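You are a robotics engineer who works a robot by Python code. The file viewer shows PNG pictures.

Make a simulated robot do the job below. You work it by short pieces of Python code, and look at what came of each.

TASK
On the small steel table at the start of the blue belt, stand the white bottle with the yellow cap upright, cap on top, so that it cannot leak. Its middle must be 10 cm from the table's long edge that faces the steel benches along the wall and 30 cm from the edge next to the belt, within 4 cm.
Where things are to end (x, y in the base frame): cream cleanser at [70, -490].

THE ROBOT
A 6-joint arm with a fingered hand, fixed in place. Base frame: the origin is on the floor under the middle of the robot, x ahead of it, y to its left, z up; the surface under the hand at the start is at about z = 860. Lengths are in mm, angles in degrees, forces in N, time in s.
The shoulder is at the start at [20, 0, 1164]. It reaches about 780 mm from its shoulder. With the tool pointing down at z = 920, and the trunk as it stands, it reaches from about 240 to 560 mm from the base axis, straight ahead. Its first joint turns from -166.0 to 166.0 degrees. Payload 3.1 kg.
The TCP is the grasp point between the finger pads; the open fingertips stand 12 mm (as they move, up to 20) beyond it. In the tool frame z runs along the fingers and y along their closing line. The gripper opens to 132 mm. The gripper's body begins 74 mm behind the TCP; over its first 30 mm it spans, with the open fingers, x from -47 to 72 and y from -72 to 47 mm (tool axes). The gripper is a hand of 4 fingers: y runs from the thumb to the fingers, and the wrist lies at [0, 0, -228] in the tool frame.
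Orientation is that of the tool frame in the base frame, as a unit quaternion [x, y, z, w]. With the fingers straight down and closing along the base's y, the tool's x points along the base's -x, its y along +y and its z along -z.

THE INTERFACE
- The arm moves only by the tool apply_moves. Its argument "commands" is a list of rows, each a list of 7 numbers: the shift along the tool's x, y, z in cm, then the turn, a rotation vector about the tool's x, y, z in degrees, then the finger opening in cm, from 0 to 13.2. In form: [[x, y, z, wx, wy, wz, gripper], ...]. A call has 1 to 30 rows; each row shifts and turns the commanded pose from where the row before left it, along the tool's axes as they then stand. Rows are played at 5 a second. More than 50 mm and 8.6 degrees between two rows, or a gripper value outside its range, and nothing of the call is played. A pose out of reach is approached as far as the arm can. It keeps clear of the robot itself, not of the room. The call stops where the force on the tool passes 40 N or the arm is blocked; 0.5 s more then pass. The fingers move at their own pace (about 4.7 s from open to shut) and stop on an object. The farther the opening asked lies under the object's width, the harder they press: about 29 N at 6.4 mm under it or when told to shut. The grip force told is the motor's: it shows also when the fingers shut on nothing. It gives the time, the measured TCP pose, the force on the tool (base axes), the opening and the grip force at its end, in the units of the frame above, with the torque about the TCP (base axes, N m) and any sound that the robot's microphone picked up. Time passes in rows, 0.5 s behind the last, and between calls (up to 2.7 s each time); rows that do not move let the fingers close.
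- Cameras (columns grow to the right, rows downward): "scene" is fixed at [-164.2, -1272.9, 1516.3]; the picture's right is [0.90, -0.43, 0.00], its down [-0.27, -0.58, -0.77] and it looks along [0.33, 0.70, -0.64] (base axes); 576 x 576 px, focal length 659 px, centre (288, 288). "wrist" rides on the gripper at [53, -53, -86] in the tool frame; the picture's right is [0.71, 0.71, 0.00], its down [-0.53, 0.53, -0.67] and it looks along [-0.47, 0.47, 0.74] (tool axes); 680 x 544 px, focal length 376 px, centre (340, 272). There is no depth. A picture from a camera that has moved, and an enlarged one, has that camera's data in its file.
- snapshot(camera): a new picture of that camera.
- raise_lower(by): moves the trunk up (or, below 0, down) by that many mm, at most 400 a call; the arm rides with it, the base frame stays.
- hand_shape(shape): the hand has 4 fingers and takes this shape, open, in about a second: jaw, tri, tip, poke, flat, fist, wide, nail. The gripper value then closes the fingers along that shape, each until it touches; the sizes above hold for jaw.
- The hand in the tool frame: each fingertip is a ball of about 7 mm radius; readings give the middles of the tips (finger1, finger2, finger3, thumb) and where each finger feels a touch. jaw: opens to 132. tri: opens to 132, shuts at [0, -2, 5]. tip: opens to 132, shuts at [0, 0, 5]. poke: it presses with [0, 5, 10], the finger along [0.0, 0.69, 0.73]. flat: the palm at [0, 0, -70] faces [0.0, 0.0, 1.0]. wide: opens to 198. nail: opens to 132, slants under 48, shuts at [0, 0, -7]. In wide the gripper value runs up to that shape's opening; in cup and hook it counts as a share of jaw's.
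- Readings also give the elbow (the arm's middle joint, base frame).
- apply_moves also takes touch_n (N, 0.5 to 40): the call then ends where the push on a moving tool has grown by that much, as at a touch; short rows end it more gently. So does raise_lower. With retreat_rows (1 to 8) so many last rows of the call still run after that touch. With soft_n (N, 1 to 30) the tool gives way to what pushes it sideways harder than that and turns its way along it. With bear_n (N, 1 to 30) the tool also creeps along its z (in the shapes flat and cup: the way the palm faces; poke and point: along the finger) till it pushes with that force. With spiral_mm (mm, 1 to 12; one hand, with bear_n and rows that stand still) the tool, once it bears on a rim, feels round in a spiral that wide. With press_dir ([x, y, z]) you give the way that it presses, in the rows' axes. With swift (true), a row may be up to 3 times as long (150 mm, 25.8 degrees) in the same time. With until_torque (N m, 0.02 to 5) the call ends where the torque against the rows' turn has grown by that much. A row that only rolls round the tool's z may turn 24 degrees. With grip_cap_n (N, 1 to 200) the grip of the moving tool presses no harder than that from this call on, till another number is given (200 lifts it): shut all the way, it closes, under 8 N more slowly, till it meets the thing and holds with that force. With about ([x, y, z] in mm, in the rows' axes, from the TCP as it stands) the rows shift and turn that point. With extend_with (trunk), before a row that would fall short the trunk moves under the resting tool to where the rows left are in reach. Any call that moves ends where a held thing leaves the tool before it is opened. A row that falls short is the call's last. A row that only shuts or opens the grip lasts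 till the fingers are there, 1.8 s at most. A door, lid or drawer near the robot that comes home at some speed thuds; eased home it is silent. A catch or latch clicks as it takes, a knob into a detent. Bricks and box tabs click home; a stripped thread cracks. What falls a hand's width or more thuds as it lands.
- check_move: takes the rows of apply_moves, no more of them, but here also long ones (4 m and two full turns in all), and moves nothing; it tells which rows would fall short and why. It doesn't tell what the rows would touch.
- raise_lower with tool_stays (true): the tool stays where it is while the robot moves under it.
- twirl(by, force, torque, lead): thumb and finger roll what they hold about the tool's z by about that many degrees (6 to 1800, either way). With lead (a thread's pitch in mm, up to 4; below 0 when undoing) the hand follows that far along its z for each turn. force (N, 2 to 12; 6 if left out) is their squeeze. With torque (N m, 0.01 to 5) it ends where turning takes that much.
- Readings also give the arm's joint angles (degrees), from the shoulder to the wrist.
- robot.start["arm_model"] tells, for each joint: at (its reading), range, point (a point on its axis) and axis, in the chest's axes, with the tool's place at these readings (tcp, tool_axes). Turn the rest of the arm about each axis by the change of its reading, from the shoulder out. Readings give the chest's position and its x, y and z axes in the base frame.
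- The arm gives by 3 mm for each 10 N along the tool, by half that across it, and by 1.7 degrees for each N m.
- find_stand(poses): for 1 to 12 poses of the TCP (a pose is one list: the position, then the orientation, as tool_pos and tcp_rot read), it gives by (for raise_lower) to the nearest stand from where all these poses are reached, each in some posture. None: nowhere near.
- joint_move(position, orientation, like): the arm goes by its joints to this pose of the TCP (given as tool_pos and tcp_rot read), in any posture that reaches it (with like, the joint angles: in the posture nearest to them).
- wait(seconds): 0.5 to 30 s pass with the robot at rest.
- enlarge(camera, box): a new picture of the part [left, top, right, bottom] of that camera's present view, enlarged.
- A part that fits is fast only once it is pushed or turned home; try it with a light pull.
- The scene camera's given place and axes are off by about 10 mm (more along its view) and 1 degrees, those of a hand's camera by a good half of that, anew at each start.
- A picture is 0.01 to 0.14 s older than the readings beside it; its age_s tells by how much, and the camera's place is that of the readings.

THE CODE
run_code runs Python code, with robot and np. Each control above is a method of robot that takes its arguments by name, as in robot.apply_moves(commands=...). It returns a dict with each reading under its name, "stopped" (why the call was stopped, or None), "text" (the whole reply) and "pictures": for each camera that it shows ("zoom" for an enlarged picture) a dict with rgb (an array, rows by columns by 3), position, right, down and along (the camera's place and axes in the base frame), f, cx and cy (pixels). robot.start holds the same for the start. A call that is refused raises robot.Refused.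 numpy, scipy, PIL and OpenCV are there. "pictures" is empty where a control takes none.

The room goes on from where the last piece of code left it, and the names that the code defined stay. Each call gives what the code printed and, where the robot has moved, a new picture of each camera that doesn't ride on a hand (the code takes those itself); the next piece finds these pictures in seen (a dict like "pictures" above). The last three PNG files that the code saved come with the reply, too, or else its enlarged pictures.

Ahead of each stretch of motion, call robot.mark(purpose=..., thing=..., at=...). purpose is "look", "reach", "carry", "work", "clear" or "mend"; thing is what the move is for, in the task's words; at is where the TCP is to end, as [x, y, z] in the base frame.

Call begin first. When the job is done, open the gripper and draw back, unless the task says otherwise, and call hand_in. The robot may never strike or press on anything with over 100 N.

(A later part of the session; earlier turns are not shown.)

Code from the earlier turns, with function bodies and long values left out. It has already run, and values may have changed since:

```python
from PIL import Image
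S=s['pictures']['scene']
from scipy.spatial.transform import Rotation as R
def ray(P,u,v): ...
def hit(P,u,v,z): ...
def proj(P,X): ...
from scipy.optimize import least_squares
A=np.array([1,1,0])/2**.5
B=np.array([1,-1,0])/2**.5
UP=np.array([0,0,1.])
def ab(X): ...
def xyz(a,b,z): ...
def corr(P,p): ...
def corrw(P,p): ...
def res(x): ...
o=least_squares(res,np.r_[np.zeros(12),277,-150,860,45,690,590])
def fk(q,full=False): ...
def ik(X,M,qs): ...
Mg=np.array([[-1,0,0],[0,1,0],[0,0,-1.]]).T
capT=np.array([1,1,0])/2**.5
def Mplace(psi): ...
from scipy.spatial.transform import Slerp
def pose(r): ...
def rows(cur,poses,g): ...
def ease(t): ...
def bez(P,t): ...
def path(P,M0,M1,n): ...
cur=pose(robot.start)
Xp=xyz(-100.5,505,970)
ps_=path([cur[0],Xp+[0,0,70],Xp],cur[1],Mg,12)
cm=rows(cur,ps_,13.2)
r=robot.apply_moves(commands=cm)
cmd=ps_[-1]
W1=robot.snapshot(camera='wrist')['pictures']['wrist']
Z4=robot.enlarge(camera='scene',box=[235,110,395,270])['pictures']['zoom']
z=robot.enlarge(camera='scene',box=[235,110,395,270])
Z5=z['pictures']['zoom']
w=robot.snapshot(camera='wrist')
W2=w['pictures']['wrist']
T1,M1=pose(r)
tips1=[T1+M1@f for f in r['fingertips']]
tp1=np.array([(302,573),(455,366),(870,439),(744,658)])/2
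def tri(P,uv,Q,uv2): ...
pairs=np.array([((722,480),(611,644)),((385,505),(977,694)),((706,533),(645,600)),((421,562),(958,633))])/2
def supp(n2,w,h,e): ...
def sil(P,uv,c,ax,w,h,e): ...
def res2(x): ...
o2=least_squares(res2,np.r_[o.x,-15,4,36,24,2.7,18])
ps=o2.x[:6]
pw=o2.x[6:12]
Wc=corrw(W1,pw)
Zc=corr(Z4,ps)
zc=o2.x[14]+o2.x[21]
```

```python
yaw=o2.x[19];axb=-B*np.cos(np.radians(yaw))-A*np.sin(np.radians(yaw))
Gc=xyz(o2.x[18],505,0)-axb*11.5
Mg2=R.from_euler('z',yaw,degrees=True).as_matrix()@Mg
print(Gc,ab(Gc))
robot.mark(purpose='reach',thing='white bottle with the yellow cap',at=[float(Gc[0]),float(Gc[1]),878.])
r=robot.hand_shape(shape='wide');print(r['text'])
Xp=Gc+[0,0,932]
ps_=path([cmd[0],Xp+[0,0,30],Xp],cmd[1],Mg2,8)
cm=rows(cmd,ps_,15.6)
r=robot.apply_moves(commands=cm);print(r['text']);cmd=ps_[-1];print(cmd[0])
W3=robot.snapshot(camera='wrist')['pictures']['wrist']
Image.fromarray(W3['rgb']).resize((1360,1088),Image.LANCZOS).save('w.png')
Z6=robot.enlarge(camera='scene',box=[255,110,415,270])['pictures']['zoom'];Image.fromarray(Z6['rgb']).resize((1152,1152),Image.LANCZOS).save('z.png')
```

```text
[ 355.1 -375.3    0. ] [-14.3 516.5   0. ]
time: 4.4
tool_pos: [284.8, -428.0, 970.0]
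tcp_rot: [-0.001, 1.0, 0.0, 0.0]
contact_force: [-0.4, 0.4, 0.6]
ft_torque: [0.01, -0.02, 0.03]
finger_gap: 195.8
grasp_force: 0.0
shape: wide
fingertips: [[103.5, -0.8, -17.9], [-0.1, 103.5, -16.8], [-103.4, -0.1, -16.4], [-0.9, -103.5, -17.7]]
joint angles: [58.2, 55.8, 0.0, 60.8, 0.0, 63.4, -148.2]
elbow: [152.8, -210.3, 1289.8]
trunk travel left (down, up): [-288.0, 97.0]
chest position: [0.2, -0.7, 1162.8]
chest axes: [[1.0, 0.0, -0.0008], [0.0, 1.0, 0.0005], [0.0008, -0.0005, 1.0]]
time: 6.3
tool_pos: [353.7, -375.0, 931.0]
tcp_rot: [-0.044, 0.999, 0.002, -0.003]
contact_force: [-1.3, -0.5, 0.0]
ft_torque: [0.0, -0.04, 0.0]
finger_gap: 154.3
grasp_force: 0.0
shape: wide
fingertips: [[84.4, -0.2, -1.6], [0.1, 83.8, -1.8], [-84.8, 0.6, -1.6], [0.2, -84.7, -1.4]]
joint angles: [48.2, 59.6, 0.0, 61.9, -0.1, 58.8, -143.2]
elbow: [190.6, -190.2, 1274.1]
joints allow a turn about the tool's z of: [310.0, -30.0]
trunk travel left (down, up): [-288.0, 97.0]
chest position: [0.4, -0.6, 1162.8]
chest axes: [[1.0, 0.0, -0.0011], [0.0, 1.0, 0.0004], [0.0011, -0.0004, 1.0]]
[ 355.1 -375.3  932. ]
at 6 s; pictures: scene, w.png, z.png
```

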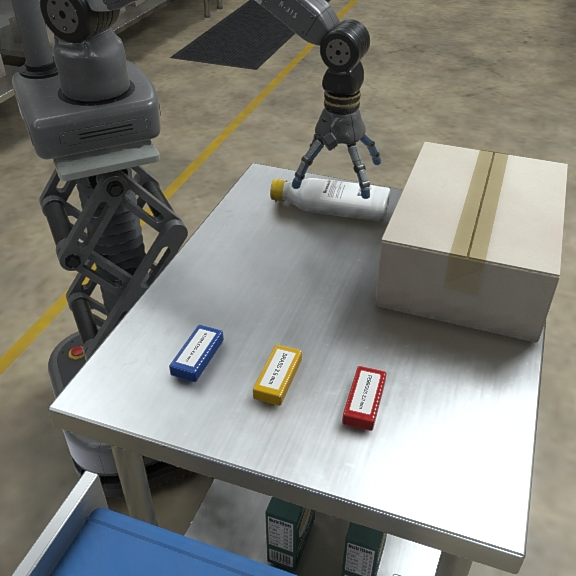

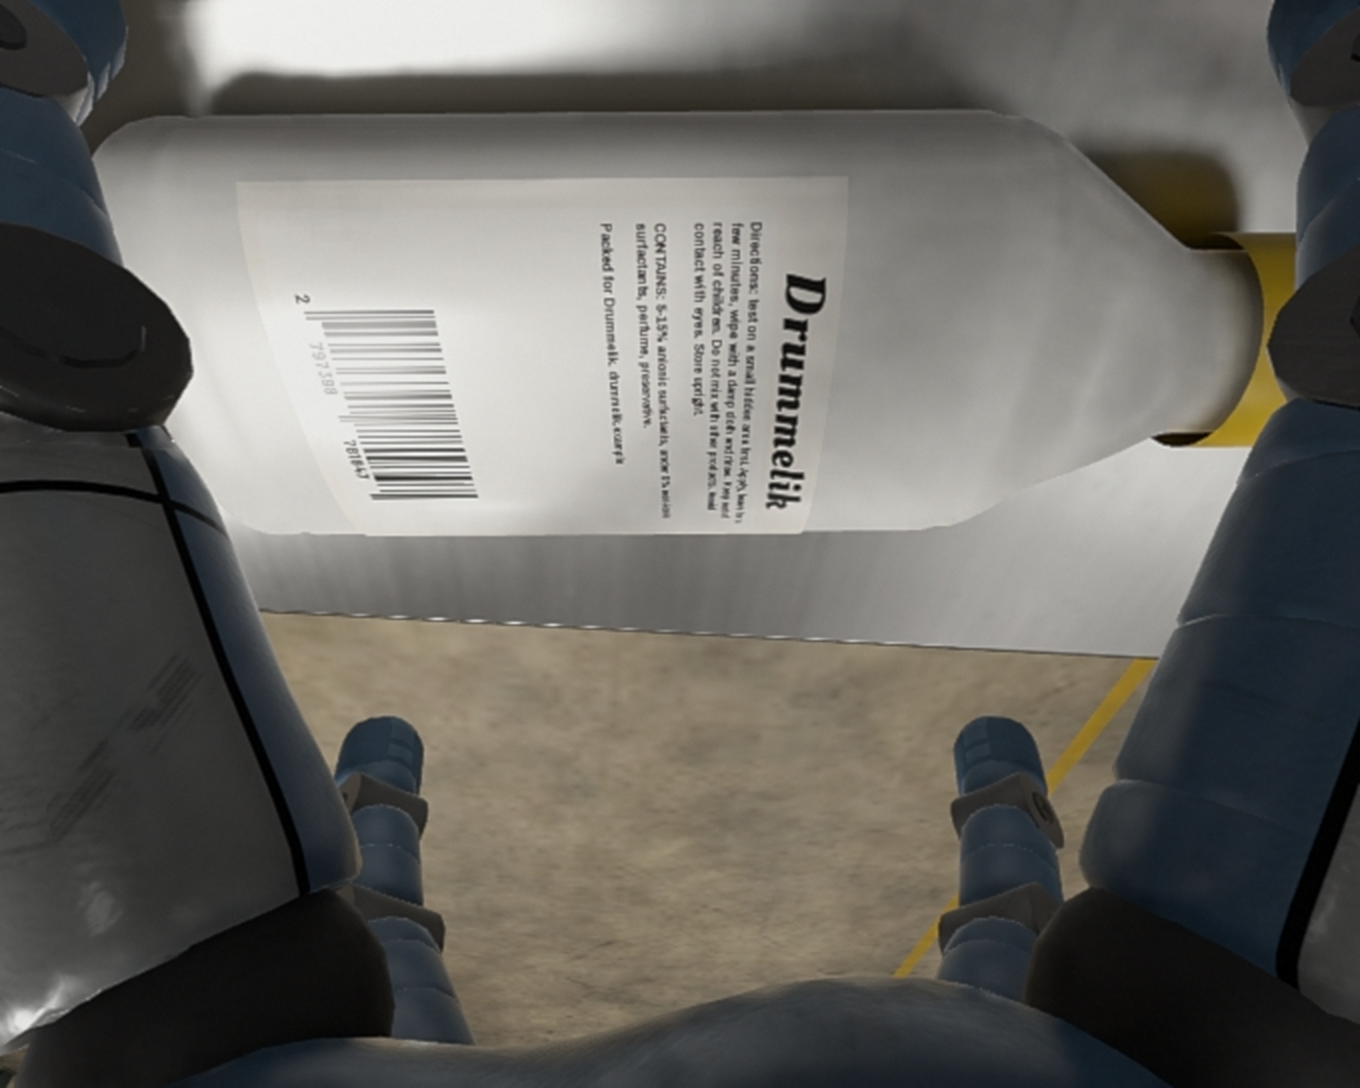

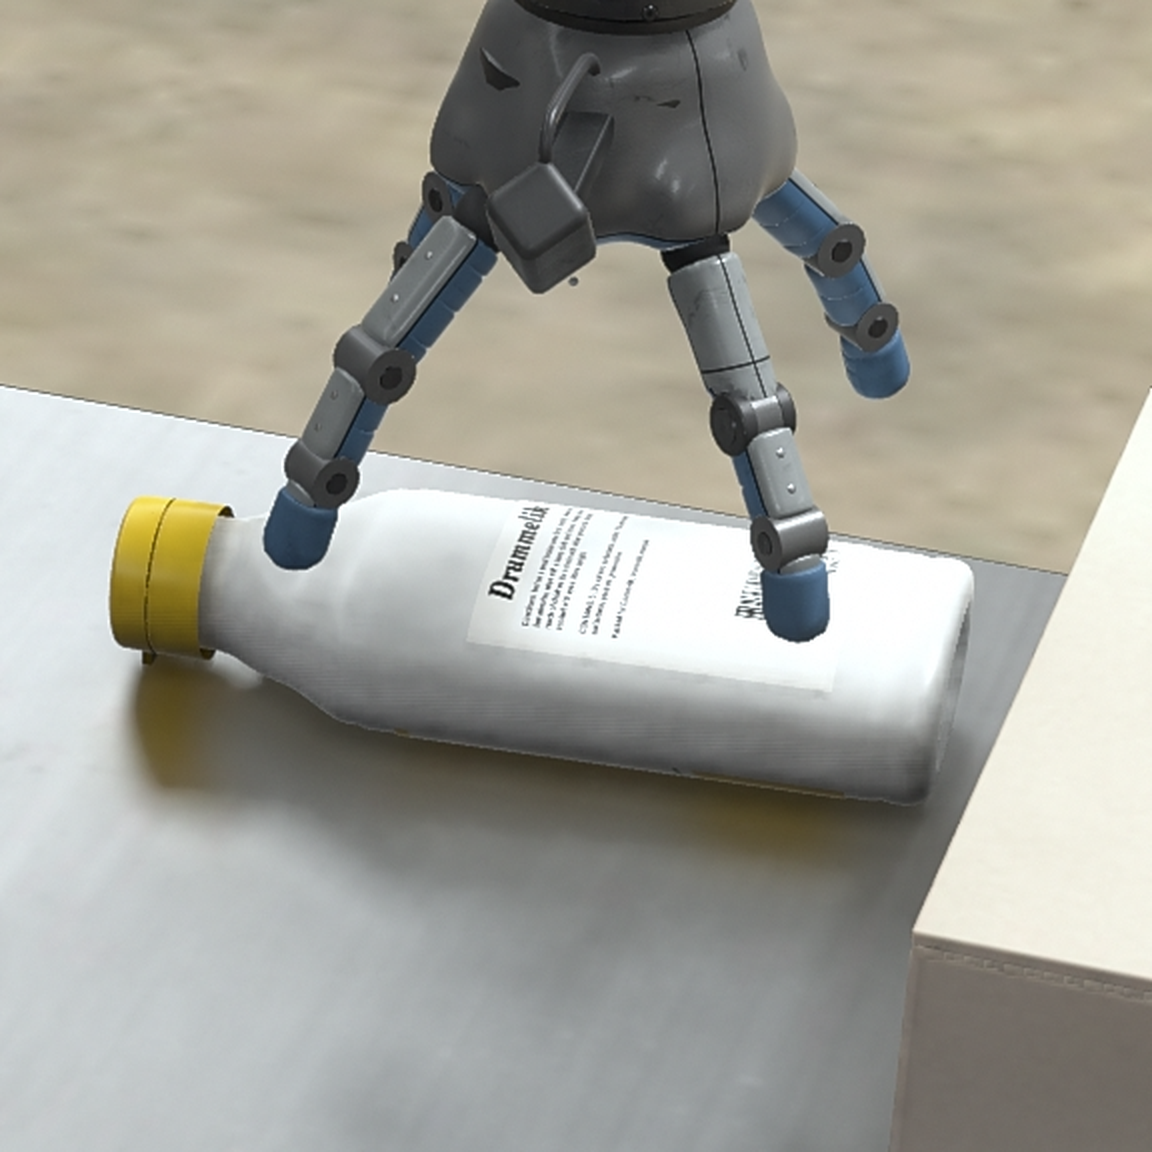

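```python
def res3(x):
    rr=list(res2(x));p=x[:6];pw=x[6:12];cx,cy,zt,th=x[12:16]
    a=np.array([np.cos(np.radians(th)),np.sin(np.radians(th)),0]);c=np.array([cx,cy,zt])
    Wc=corrw(W3,pw);Wb=corrw(W1,pw);Zc=corr(Z4,p)
    a0,yaw,w,h,e,rc=x[18:]
    ax=-B*np.cos(np.radians(yaw))-A*np.sin(np.radians(yaw));cc=xyz(a0,505,zt+h)
    for uv in[(180,116),(960,110),(300,533),(900,530)]: rr.append(sil(Wc,uv,cc,ax,w,h,e)/.5)
    for uv in[(1260,233),(1210,446)]: rr.append(sil(Wc,uv,cc,ax,rc,rc,2)/.5)
    rr+=[(hit(Wc,150,305,zt)-c)@a/1.5,(hit(Wc,550,327,zt)-c)@a/1.5]
    for (u,v),w3 in zip(pairs,[(848,177),(237,182),(806,277),(302,299)]):
        X,g=tri(Wc,np.array(w3)/2,Zc,v);rr.append(g)
        rr+=list((proj(Wb,X)-u)/1.5)
    return np.array(rr)
o3=least_squares(res3,o2.x);print(o3.x,o3.fun,sep='\n')
print('sd',np.sqrt(np.diag(np.linalg.inv(o3.jac.T@o3.jac))))
ps=o3.x[:6];pw=o3.x[6:12];Wc=corrw(W3,pw);zc=o3.x[14]+o3.x[21]
T,M=pose(r)
lat=np.cross(UP,axb)
for n,uv in dict(sh=(1010,114),basecorner=(150,117),base=(92,165)).items():
    X=hit(Wc,uv[0]/2,uv[1]/2,zc+(5 if n=='base' else -4))-T;print(n,X@axb,X@lat)
print('centre lat',(xyz(o3.x[18],505,0)-T)@lat)
print('base',(hit(corr(Z6,ps),955/2,690/2,zc)-T)@axb,'captop',(hit(corr(Z6,ps),122/2,572/2,zc)-T)@axb)
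```

```text
[   0.4    0.2    0.3    3.5   -3.     2.8    0.6    0.     0.1   -3.2    3.1    3.4  279.9 -154.1  862.7   44.9  683.2  589.5  -19.6    5.    39.
   23.3    2.5   19.5]
[ 0.8 -0.4  0.7 -0.8 -1.  -0.6 -0.2 -0.6 -0.7  0.4  0.3 -0.2 -0.1  0.3  0.9 -0.7 -1.   0.6  0.6 -0.5  0.3  0.9 -0.1  0.6  0.2  0.4  0.4 -0.4  0.3
  1.5  0.   0.3 -0.8  0.8  0.8  0.7  1.   0.7  0.6  0.3 -1.1  0.2 -0.5  0.5 -1.2 -0.9 -0.6 -0.1 -0.2 -0.4 -0.3  0.8  1.2 -0.   0.  -1.  -0.1  0.3
  0.4 -1.   0.5  0.3 -0.6  0.6 -0.2 -0.4 -0.6 -0.4 -0.4 -0.4  0.4 -0.5 -0.   0.4 -0.5 -1.3 -1.   0.4  0.8 -0.5  0.6  0.2 -0.5  0.3  0.2 -0.5  0.3
  0.8 -0.4]
sd [0.1 0.2 0.2 4.  3.2 2.5 0.2 0.2 0.2 0.8 1.  1.7 1.3 1.9 1.3 0.2 2.2 2.3 1.6 0.2 0.6 1.  0.2 0.2]
sh 51.94942775437321 41.99048862262736
basecorner -86.28276831948244 42.17961414566559
base -92.80295711273311 37.44173996607162
centre lat 3.567954739137672
base -94.37698566471293 captop 121.20850098241117
at 6 s; pictures: none, as the robot has not moved
```

```python
Xg=Gc+lat*2.7+[0,0,880]
robot.mark(purpose='reach',thing='white bottle with the yellow cap',at=[float(v) for v in Xg])
ps_=path([cmd[0],Xg+[0,0,35],Xg],cmd[1],Mg2,6)
cm=rows(cmd,ps_,15.6)+[[0,0,0,0,0,0,9.5]]*2
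r=robot.apply_moves(commands=cm);print(r['text']);cmd=ps_[-1];print(cmd[0])
rg=r
W4=robot.snapshot(camera='wrist')['pictures']['wrist']
Image.fromarray(W4['rgb']).save('w.png')
Z7=robot.enlarge(camera='scene',box=[255,110,415,270])['pictures']['zoom'];Image.fromarray(Z7['rgb']).resize((1152,1152),Image.LANCZOS).save('z.png')
```

```text
time: 9.7
tool_pos: [352.4, -376.2, 879.7]
tcp_rot: [-0.043, 0.999, 0.0, -0.002]
contact_force: [1.1, -0.2, 0.8]
mean force: [0.39, -0.72, 0.28]
ft_torque: [-0.13, -0.12, -0.01]
finger_gap: 108.4
grasp_force: 28.4
shape: wide
fingertips: [[56.6, 0.0, 5.8], [-0.3, 62.1, 6.1], [-62.5, -0.2, 6.2], [0.2, -57.2, 5.9]]
touch: [[54.5, 1.4, 4.3], [2.2, 59.8, 2.4], [-60.5, -1.4, 2.4], [-2.8, -55.8, -0.5]]
joint angles: [48.6, 66.1, 0.0, 60.7, 0.0, 53.2, -143.5]
elbow: [196.9, -199.5, 1244.2]
joints allow a turn about the tool's z of: [310.0, -30.0]
trunk travel left (down, up): [-288.0, 97.0]
chest position: [0.5, -0.7, 1162.8]
chest axes: [[1.0, 0.0, -0.0011], [0.0, 1.0, 0.0005], [0.0011, -0.0005, 1.0]]
[ 353.3 -377.4  880. ]
at 10 s; pictures: scene, w.png, z.png
```

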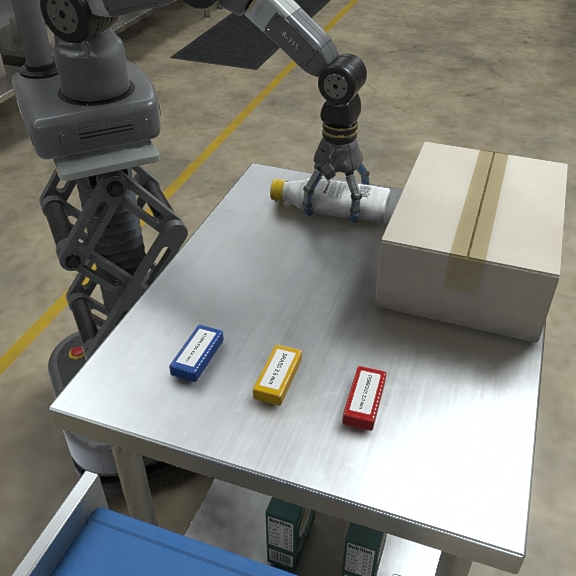

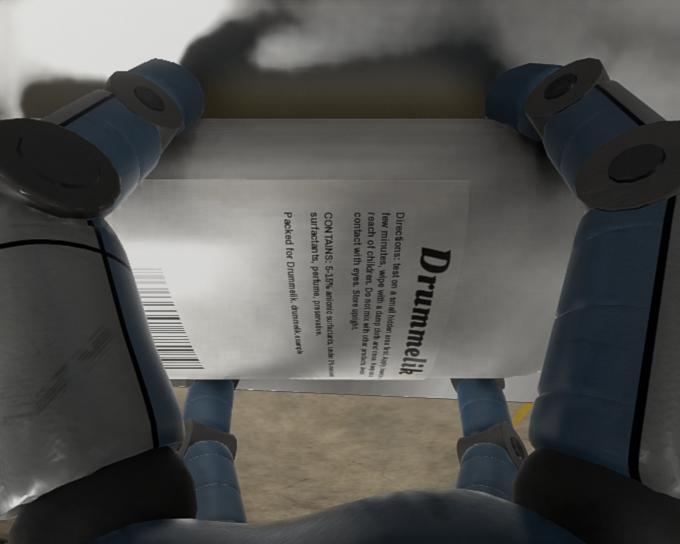

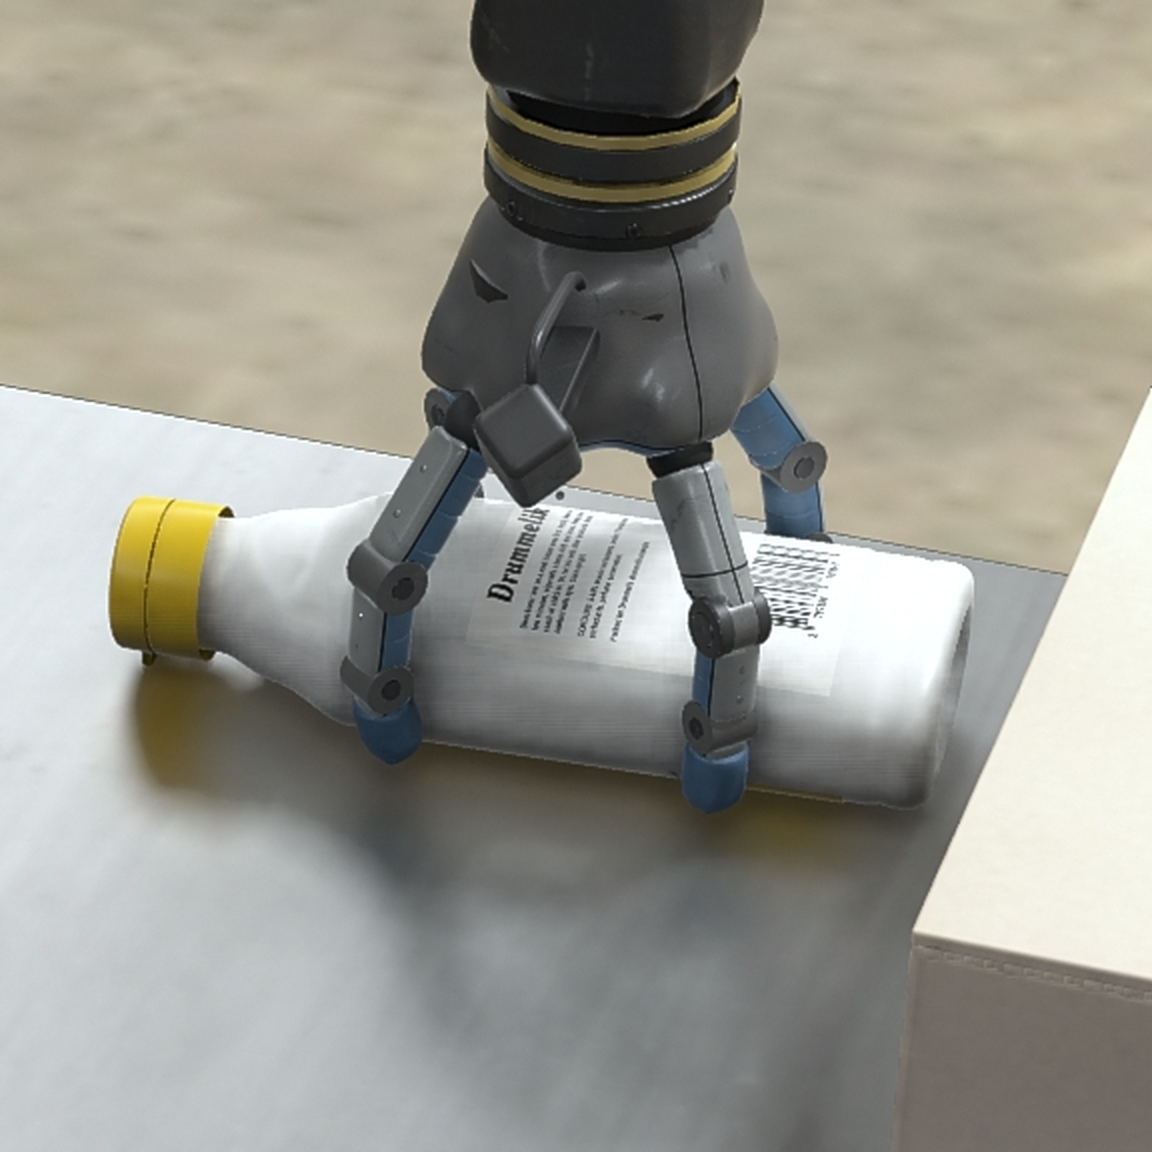

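```python
Mp=Mplace(0); tgt=xyz(-298,399,0)
offT=np.array([-1.3,1.3,-5.])
Xe=tgt-Mp@offT;Xe[2]=956
robot.mark(purpose='carry',thing='white bottle with the yellow cap',at=[float(v) for v in Xe])
ps_=path([cmd[0],cmd[0]+[0,0,40]],cmd[1],cmd[1],5)
r=robot.apply_moves(commands=rows(cmd,ps_,9.5));print(r['text']);cmd=ps_[-1]
W5=robot.snapshot(camera='wrist')['pictures']['wrist']
Image.fromarray(np.hstack([W4['rgb'],W5['rgb']])).save('w.png')
latT=np.cross(capT,[0,0,1.])
bp=np.array([offT+capT*s+latT*l+np.array([0,0,k]) for s,w_,h_ in[(-94,39,24),(55,39,24),(122,20,20)] for l in(-w_,w_) for k in(-h_,h_)])
Xpre=Xe+[0,0,20]
carry=path([cmd[0],cmd[0]+[0,0,100]-A*30-B*30,Xpre+[0,0,70]+A*20,Xpre],cmd[1],Mp,26)
q=np.array(r['joint angles'])
for X,M in carry[::2]+carry[-1:]:
    q,e=ik(X,M,q);P=ab(X+bp@M.T);print(ab(X),q,round(e,1),'minz',P[:,2].min().round(),'maxb',P[:,1].max().round(),'wrist',ab(X-228*M[:,2]))
print(robot.check_move(commands=rows(cmd,carry,9.5))['text'])
```

```text
time: 11.2
tool_pos: [353.6, -377.8, 920.4]
tcp_rot: [-0.044, 0.999, 0.002, -0.001]
contact_force: [0.4, -0.9, -6.9]
ft_torque: [0.02, 0.03, -0.01]
finger_gap: 108.2
grasp_force: 28.4
shape: wide
fingertips: [[56.6, 0.0, 5.8], [-0.3, 62.1, 6.1], [-62.5, -0.2, 6.2], [0.3, -57.3, 6.3]]
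touch: [[53.5, 1.9, 4.0], [1.6, 59.1, 1.6], [-61.7, -1.8, 1.4], [-1.7, -56.2, -1.4]]
joint angles: [48.5, 60.9, 0.0, 61.9, -0.1, 57.3, -143.4]
elbow: [191.1, -191.7, 1268.8]
joints allow a turn about the tool's z of: [310.0, -30.0]
trunk travel left (down, up): [-288.0, 97.0]
chest position: [1.4, -0.9, 1162.2]
chest axes: [[1.0, 0.0, -0.0016], [0.0, 1.0, 0.0009], [0.0016, -0.0009, 1.0]]
[-17.4 516.3 921.3] [  48.4   61.7    0.    60.4   -0.4   58.2 -143.5] 0.0 minz 902.0 maxb 614.0 wrist [ -16.1  517.4 1149.3]
[-21.1 513.2 930.8] [  47.7   61.9    0.    57.9   -3.2   62.5 -143.7] 0.0 minz 906.0 maxb 612.0 wrist [ -10.4  522.5 1158.3]
[-31.1 506.5 946.9] [  46.8   62.5    0.    53.7   -7.9   69.8 -145.1] 0.0 minz 912.0 maxb 609.0 wrist [  -2.3  530.1 1171.9]
[-50.3 496.1 966.3] [  46.    63.3    0.    49.4  -14.3   78.  -148.6] 0.0 minz 919.0 maxb 601.0 wrist [   4.1  536.5 1184. ]
[-80.2 482.  985.5] [  45.9   63.4    0.    48.1  -22.5   84.1 -154. ] 0.0 minz 923.0 maxb 587.0 wrist [   5.6  538.2 1189.2]
[-119.4  465.2 1001.4] [  46.4   62.1    0.    51.9  -32.3   86.2 -159.6] 0.0 minz 925.0 maxb 567.0 wrist [   0.5  532.7 1183.2]
[-163.7  447.5 1011.8] [  47.8   60.2    0.    59.9  -43.5   84.7 -163.5] 0.0 minz 923.0 maxb 543.0 wrist [ -10.7  519.  1164.8]
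[-207.7  431.  1015.4] [  49.7   59.1    0.    69.1  -55.8   81.7 -164.6] 0.0 minz 918.0 maxb 517.0 wrist [ -25.9  498.4 1135.3]
[-245.8  417.5 1012.5] [  51.9   59.8    0.    77.2  -68.7   79.6 -162.9] 0.0 minz 911.0 maxb 491.0 wrist [ -42.1  473.7 1098.3]
[-274.1  408.2 1004.4] [  54.1   62.2    0.    83.   -80.9   79.5 -159.9] 0.0 minz 903.0 maxb 470.0 wrist [ -56.4  448.6 1058.8]
[-291.5  403.1  993.6] [  56.    65.8    0.    86.3  -91.    81.3 -157.2] 0.0 minz 894.0 maxb 454.0 wrist [ -66.6  426.7 1022.4]
[-299.9  401.2  983.4] [  57.2   69.3    0.    87.6  -98.    83.7 -155.6] 0.0 minz 887.0 maxb 444.0 wrist [-72.4 410.6 994.1]
[-302.7  400.8  976.9] [  57.8   71.4    0.    87.8 -101.6   85.3 -155. ] 0.0 minz 883.0 maxb 439.0 wrist [-74.7 402.  978.1]
[-303.   400.8  976. ] [  57.9   71.7    0.    87.9 -102.1   85.5 -154.9] 0.0 minz 882.0 maxb 438.0 wrist [-75.  400.8 976. ]
every row is in reach
fingertips at the last pose, as now bent (base frame): [[91.0, -529.0, 1016.0], [33.0, -470.0, 1021.0], [33.0, -470.0, 933.0], [92.0, -530.0, 936.0]]
at 11 s; pictures: scene, w.png
```

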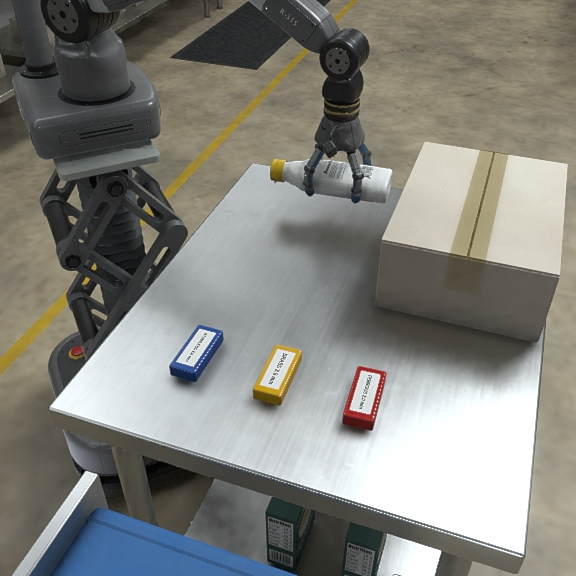

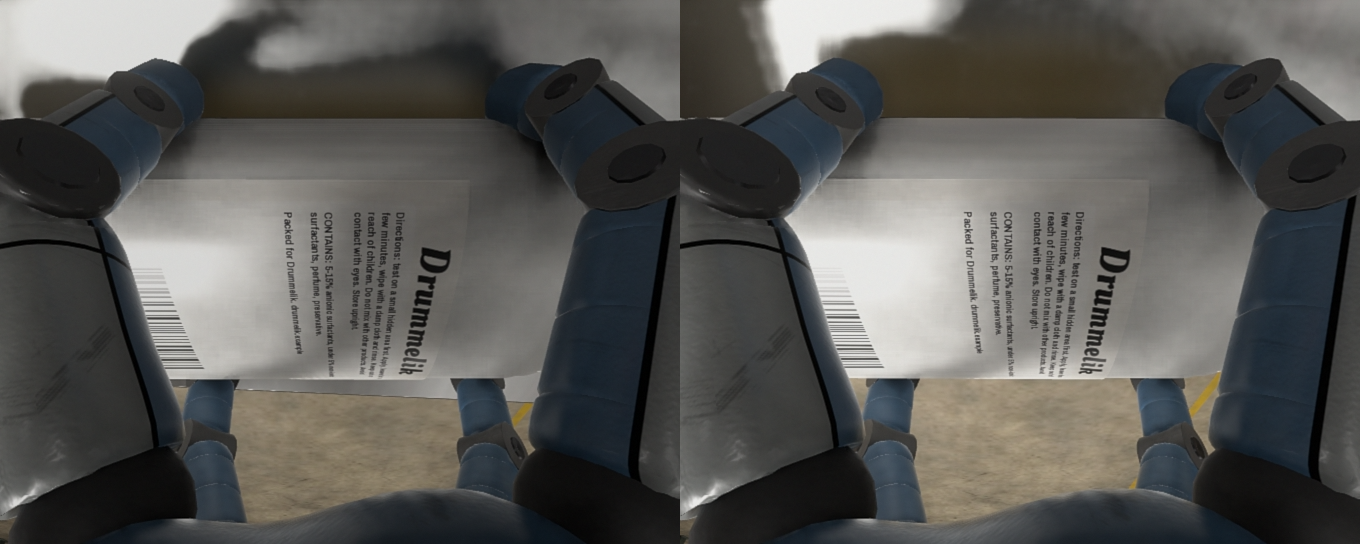

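```python
r=robot.apply_moves(commands=rows(cmd,carry,9.5));print(r['text']);cmd=carry[-1];print(cmd[0])
T,M=pose(r);print('cap axis',(M@capT)*57.3)
W6=robot.snapshot(camera='wrist')['pictures']['wrist']
Image.fromarray(np.hstack([W5['rgb'],W6['rgb']])).save('w.png')
Z8=robot.enlarge(camera='scene',box=[130,130,320,320])['pictures']['zoom'];Image.fromarray(Z8['rgb']).resize((1152,1152),Image.LANCZOS).save('z.png')
```

```text
time: 16.9
tool_pos: [67.7, -498.6, 974.4]
tcp_rot: [0.5, -0.501, -0.002, 0.707]
contact_force: [0.2, -0.4, -6.3]
ft_torque: [-0.03, -0.02, -0.03]
finger_gap: 108.2
grasp_force: 28.8
shape: wide
fingertips: [[55.8, 0.2, 6.1], [-0.4, 60.3, 6.1], [-62.5, -0.2, 6.2], [0.8, -56.7, 6.2]]
touch: [[54.0, 1.4, 3.8], [2.8, 60.1, 2.5], [-61.3, -2.3, 0.7], [-1.4, -56.2, -0.9]]
joint angles: [58.1, 71.3, 0.0, 88.5, -102.1, 85.5, -154.7]
elbow: [162.9, -231.8, 1221.7]
joints allow a turn about the tool's z of: [320.0, -10.0]
trunk travel left (down, up): [-288.0, 97.0]
chest position: [1.4, -1.6, 1162.7]
chest axes: [[1.0, 0.0, -0.0008], [0.0, 1.0, 0.0011], [0.0008, -0.0011, 1.0]]
[  69.2 -497.7  976. ]
cap axis [ 0.  -0.1 57.3]
at 17 s; pictures: scene, w.png, z.png
```

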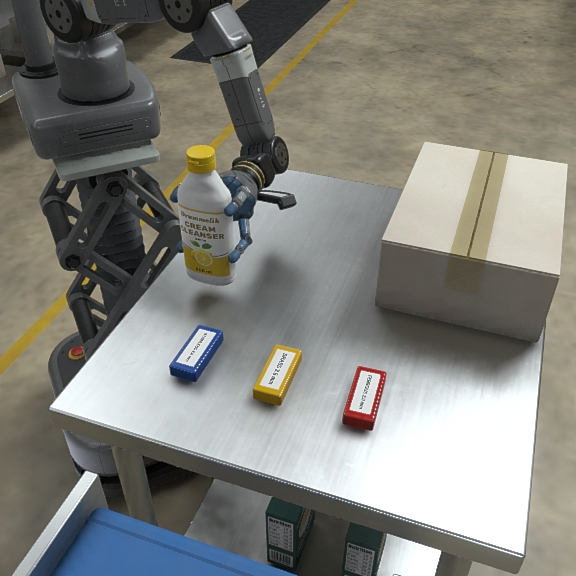

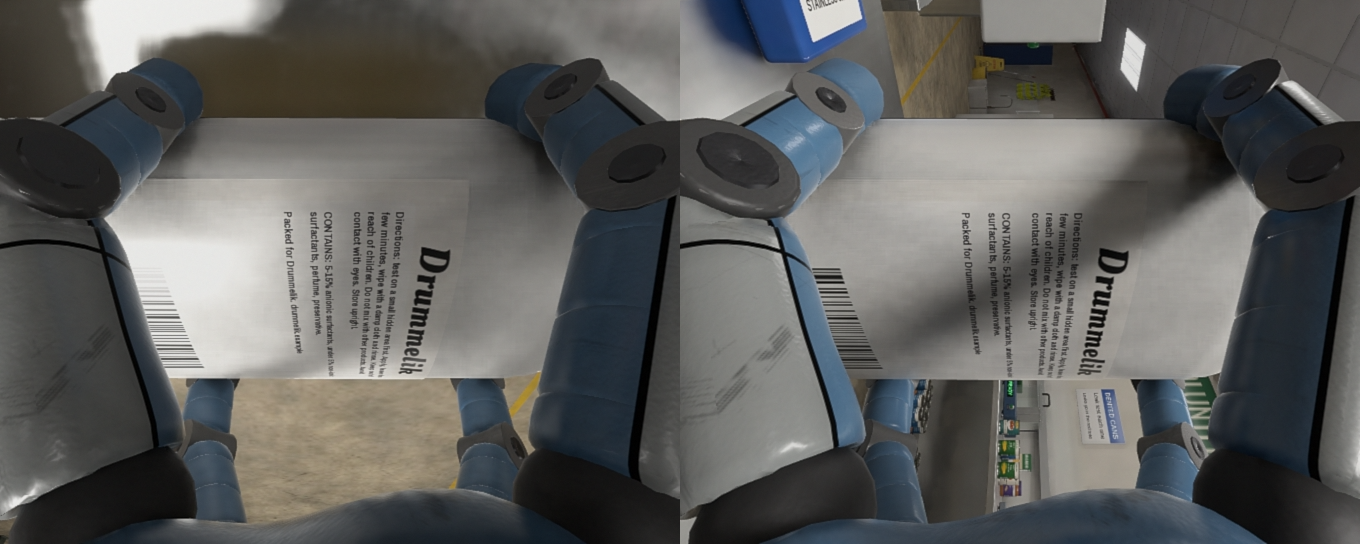

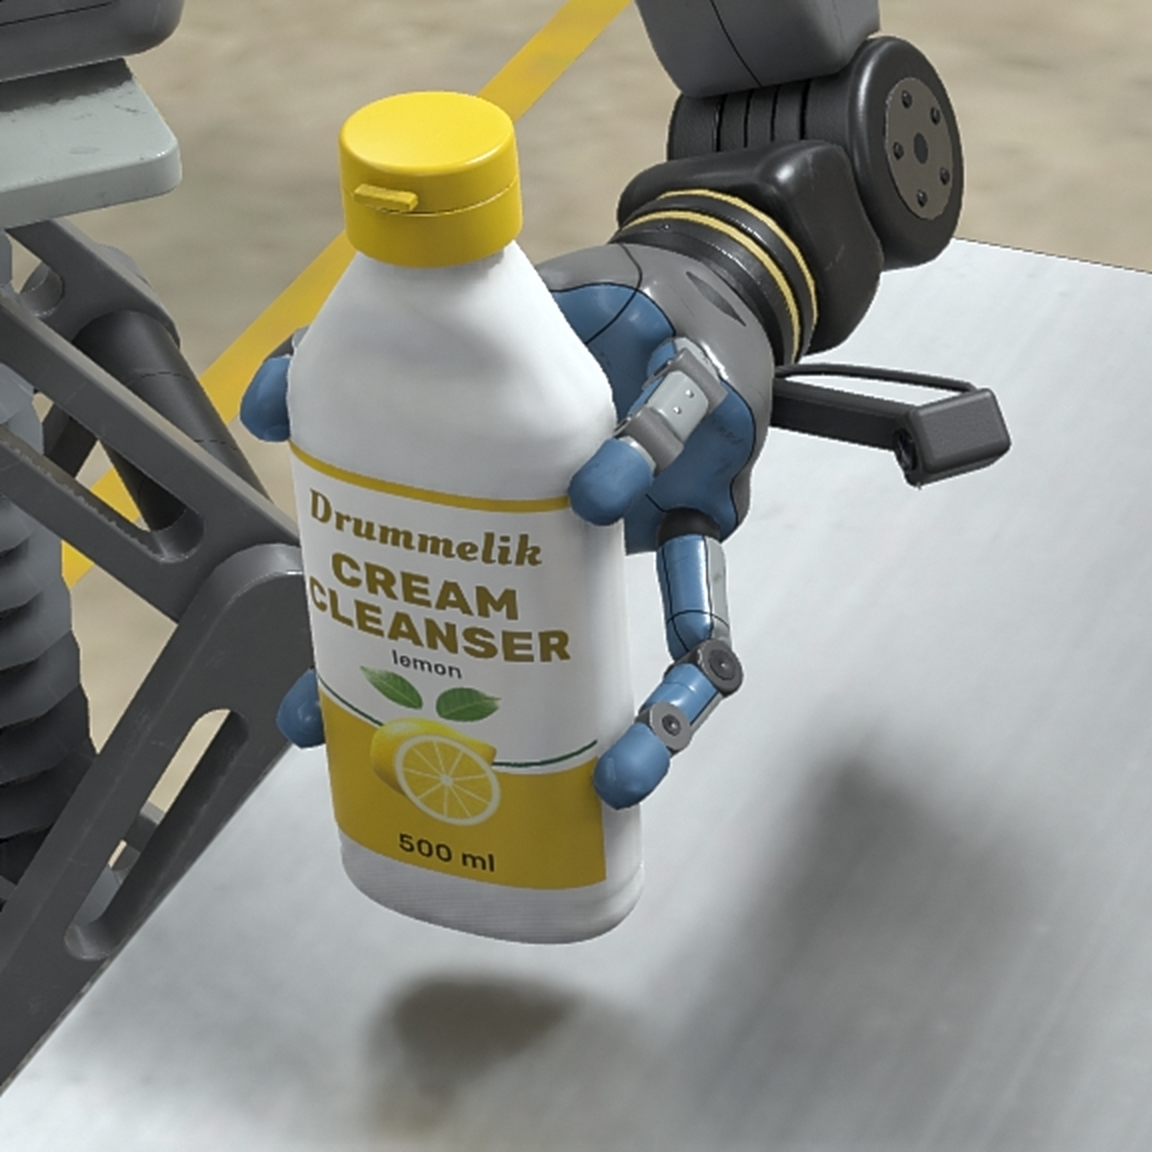

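```python
Zc=corr(Z8,ps)
pc=proj(Zc,T+M@(offT+capT*121))*2;pb=proj(Zc,T+M@(offT-capT*90))*2
print('cap',pc,'base',pb)
assert np.linalg.norm(pc-(427,130))<30
Xl=cmd[0]+np.array([1.5,2,-12])
low=[(cmd[0]+(Xl-cmd[0])*k/3,Mp) for k in(1,2,3)]+[(Xl-[0,0,1.5*k],Mp) for k in range(1,12)]
r=robot.apply_moves(commands=rows(cmd,low,9.5),touch_n=5);print(r['text'])
Z9=robot.enlarge(camera='scene',box=[130,130,320,320])['pictures']['zoom'];Image.fromarray(Z9['rgb']).resize((1152,1152),Image.LANCZOS).save('z.png')
```

```text
cap [423.3 139.8] base [496.7 881.3]
time: 19.9
tool_pos: [68.9, -495.4, 953.4]
tcp_rot: [0.499, -0.502, -0.002, 0.706]
contact_force: [-0.1, -0.9, -3.3]
ft_torque: [-0.03, 0.0, -0.01]
finger_gap: 107.5
grasp_force: 29.2
shape: wide
fingertips: [[55.8, 0.2, 6.1], [-0.4, 60.3, 6.1], [-62.5, -0.2, 6.2], [0.8, -56.7, 6.2]]
touch: [[53.9, 2.2, 4.1], [2.6, 60.2, 2.1], [-61.0, -2.1, 0.4], [-1.8, -55.6, -0.1]]
joint angles: [57.8, 75.4, 0.0, 85.6, -101.8, 85.8, -153.6]
elbow: [167.5, -233.6, 1199.1]
joints allow a turn about the tool's z of: [320.0, -10.0]
trunk travel left (down, up): [-288.0, 97.0]
chest position: [1.3, -1.3, 1162.7]
chest axes: [[1.0, 0.0, -0.0007], [0.0, 1.0, 0.0008], [0.0007, -0.0008, 1.0]]
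stopped in row 13: the force on the tool changed by as much as was asked; the commanded pose now lies on the row's line, as far along as the tool got
at 20 s; pictures: scene, z.png
```

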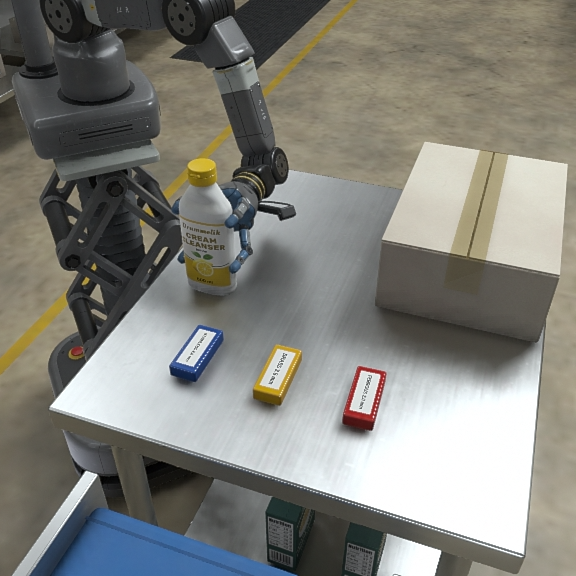

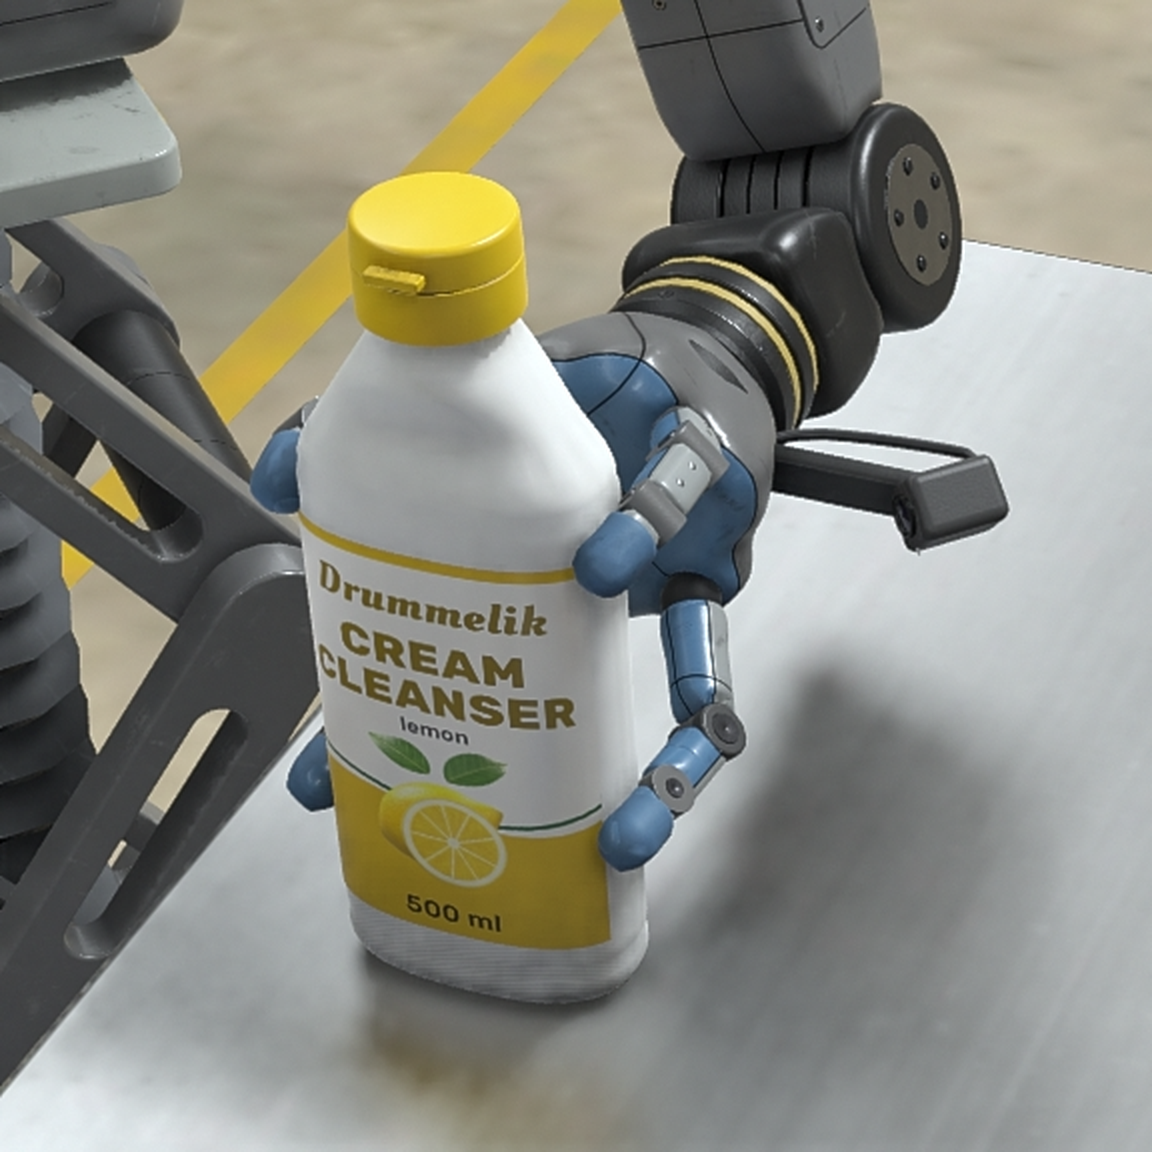

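```python
T,M=pose(r);cmd=(T,Mp)
Xr=T+A*110+UP*70
robot.mark(purpose='clear',thing='white bottle with the yellow cap',at=[float(v) for v in Xr])
p1=[(T-[0,0,.6],Mp)]
r=robot.apply_moves(commands=rows(cmd,p1,9.5)+[[0,0,0,0,0,0,16.2]]*2);print(r['text']);cmd=p1[-1]
rad=[np.hypot(*f[:2]) for f in r['fingertips']]
back=path([cmd[0],cmd[0]+A*80,Xr],Mp,Mp,10);cm=rows(cmd,back,16.2)
ck=robot.check_move(commands=cm)['text'];print(ck)
if min(rad)>82 and 'every row' in ck and not r['stopped']:
    r=robot.apply_moves(commands=cm,);print(r['text']);cmd=back[-1]
Z10=robot.enlarge(camera='scene',box=[130,130,320,320])['pictures']['zoom'];Image.fromarray(Z10['rgb']).resize((1152,1152),Image.LANCZOS).save('z.png')
W7=robot.snapshot(camera='wrist')['pictures']['wrist'];Image.fromarray(W7['rgb']).save('w.png')
```

```text
time: 21.9
tool_pos: [69.3, -494.9, 953.6]
tcp_rot: [0.499, -0.502, -0.002, 0.706]
contact_force: [-0.2, -0.2, 0.5]
mean force: [0.27, 0.12, 0.01]
ft_torque: [0.01, -0.01, 0.02]
finger_gap: 162.6
grasp_force: 0.1
shape: wide
fingertips: [[87.1, -0.4, -3.5], [0.0, 87.1, -4.4], [-88.3, -0.2, -2.8], [0.2, -87.0, -5.5]]
joint angles: [57.8, 75.6, 0.0, 85.2, -101.8, 85.8, -153.7]
elbow: [163.6, -233.3, 1197.6]
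joints allow a turn about the tool's z of: [320.0, -10.0]
trunk travel left (down, up): [-288.0, 97.0]
chest position: [0.6, -0.9, 1162.6]
chest axes: [[1.0, 0.0, -0.0007], [0.0, 1.0, 0.0005], [0.0007, -0.0005, 1.0]]
every row is in reach
fingertips at the last pose, as now bent (base frame): [[194.0, -458.0, 1086.0], [106.0, -370.0, 1086.0], [106.0, -370.0, 961.0], [194.0, -457.0, 962.0]]
time: 24.4
tool_pos: [148.1, -415.6, 1024.1]
tcp_rot: [0.5, -0.501, 0.0, 0.706]
contact_force: [0.3, -0.4, 1.1]
ft_torque: [0.04, 0.0, 0.0]
finger_gap: 162.7
grasp_force: 0.1
shape: wide
fingertips: [[87.1, -0.4, -3.5], [0.0, 87.1, -4.4], [-88.3, -0.2, -2.8], [0.2, -87.0, -5.5]]
joint angles: [41.5, 61.3, 0.0, 97.8, -86.5, 91.2, -155.9]
elbow: [211.0, -172.4, 1267.6]
joints allow a turn about the tool's z of: [320.0, -10.0]
trunk travel left (down, up): [-288.0, 97.0]
chest position: [0.8, -0.5, 1162.6]
chest axes: [[1.0, 0.0, -0.001], [0.0, 1.0, 0.0002], [0.001, -0.0002, 1.0]]
at 24 s; pictures: scene, z.png, w.png
```

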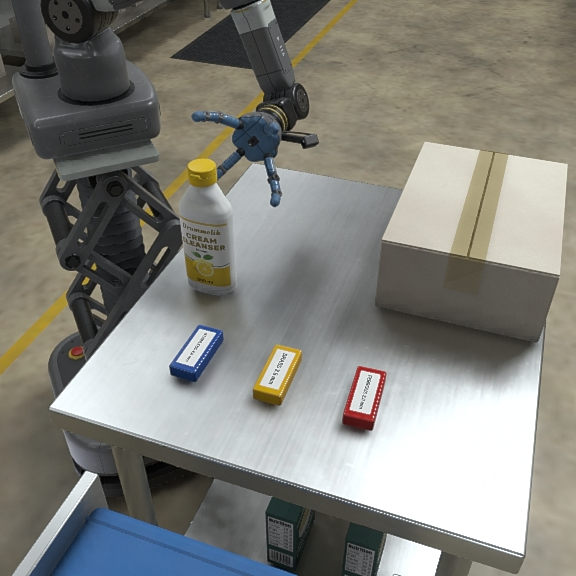

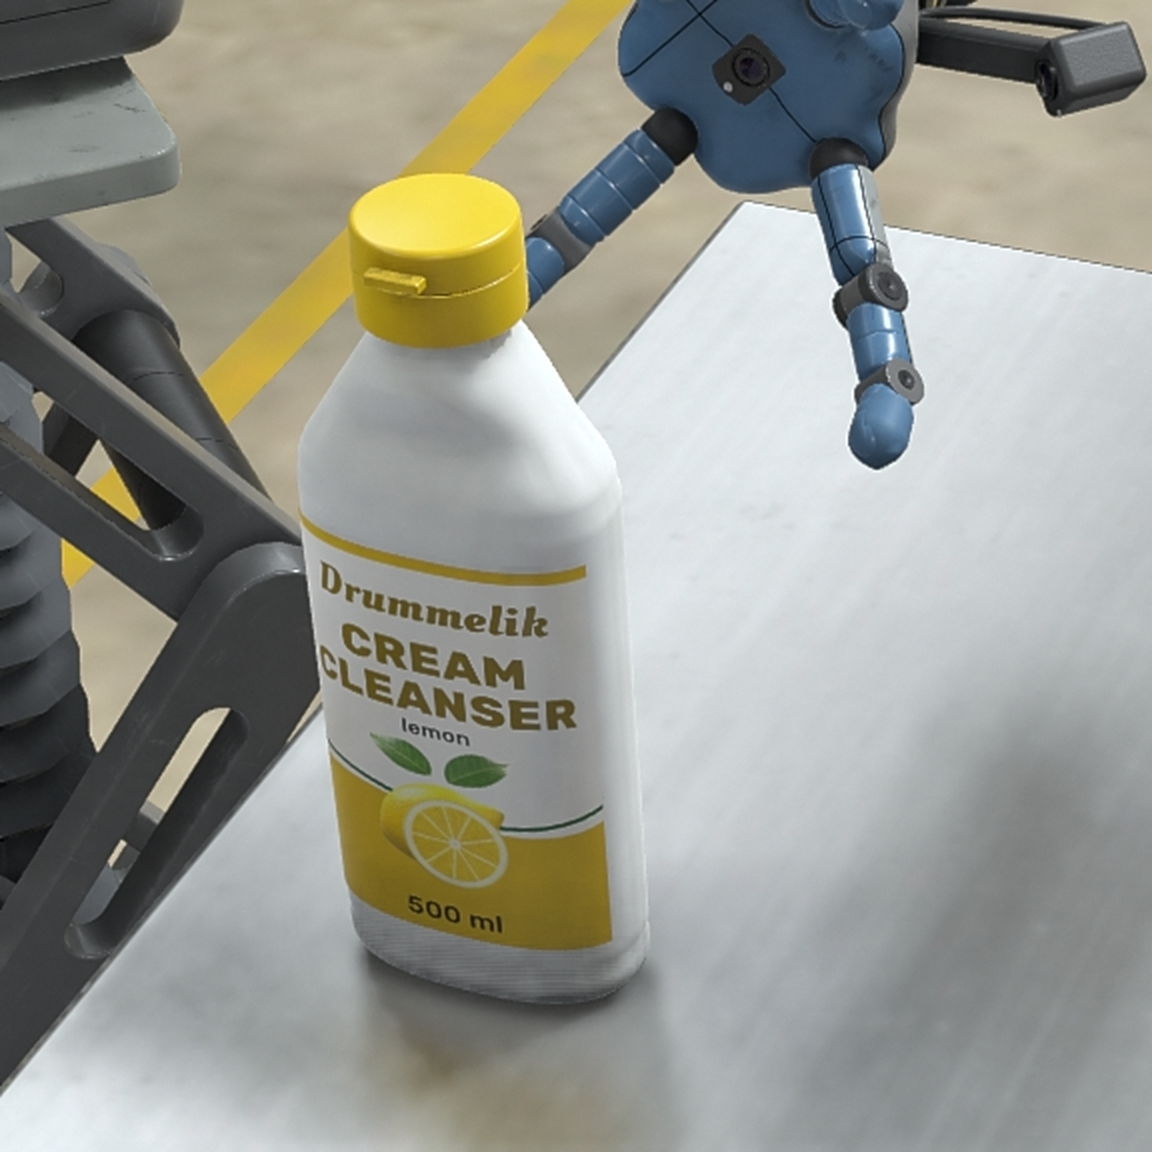

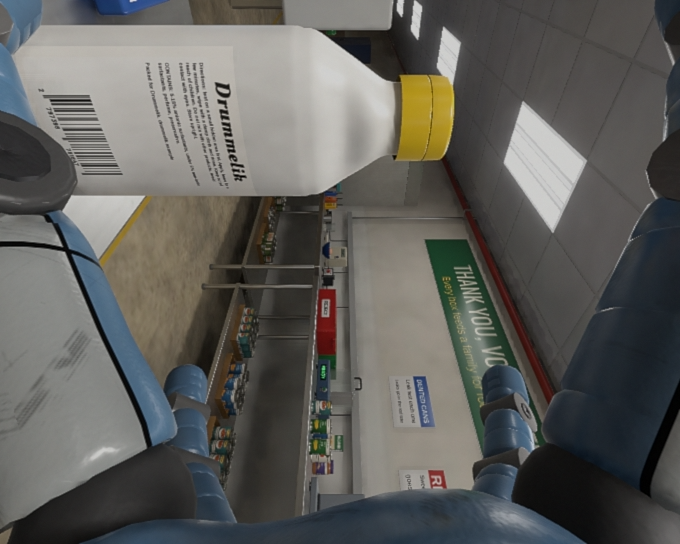

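```python
X,g=tri(corr(Z10,ps),(436/2,213/2),corrw(W7,pw),(451,120));print('cap top',X,g)
cx,cy,zt,th,L,Wd=o3.x[12:18];a=np.array([np.cos(np.radians(th)),np.sin(np.radians(th)),0]);b=np.array([a[1],-a[0],0]);c=np.array([cx,cy,zt])
print('from long edge',(X-c)@b+4,'from belt edge',(X-c)@a+L+4,'to target',np.hypot(X[0]-70,X[1]+490))
S2=robot.snapshot(camera='scene')['pictures']['scene']
Image.fromarray(np.hstack([S2['rgb'],np.clip(128+2*(S2['rgb'].astype(int)-S['rgb']),0,255).astype('uint8')])).save('d.png')
```

```text
cap top [  71.4 -493.6 1076.8] 0.4065117403486531
from long edge 97.56068403489007 from belt edge 299.96303386555167 to target 3.8866101259583865
at 24 s; pictures: d.png
```

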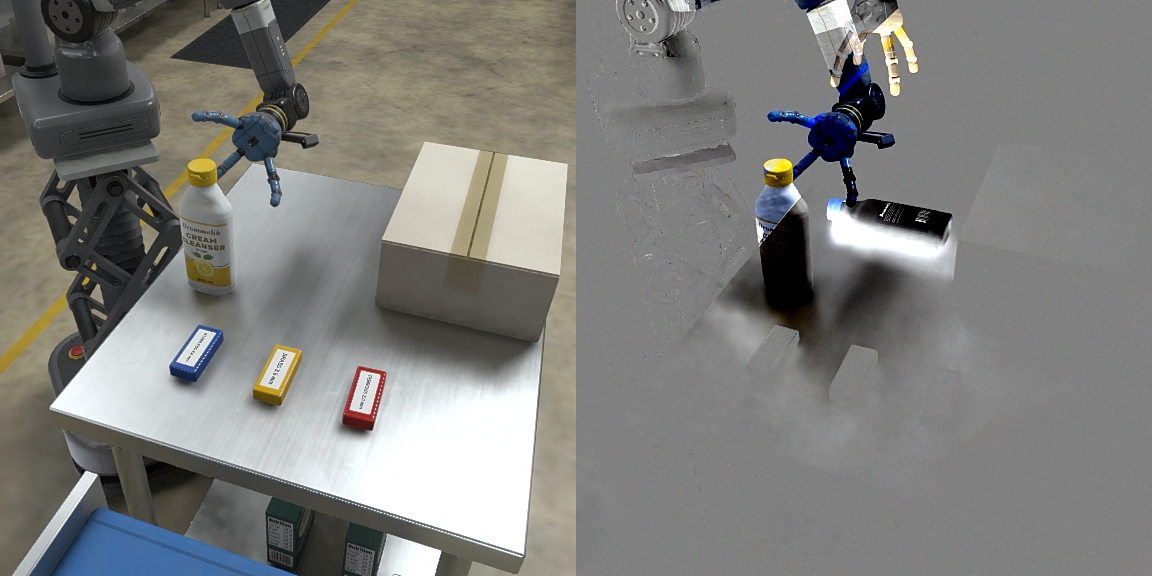

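Request:
hand_in()

```text
Handed in.
```

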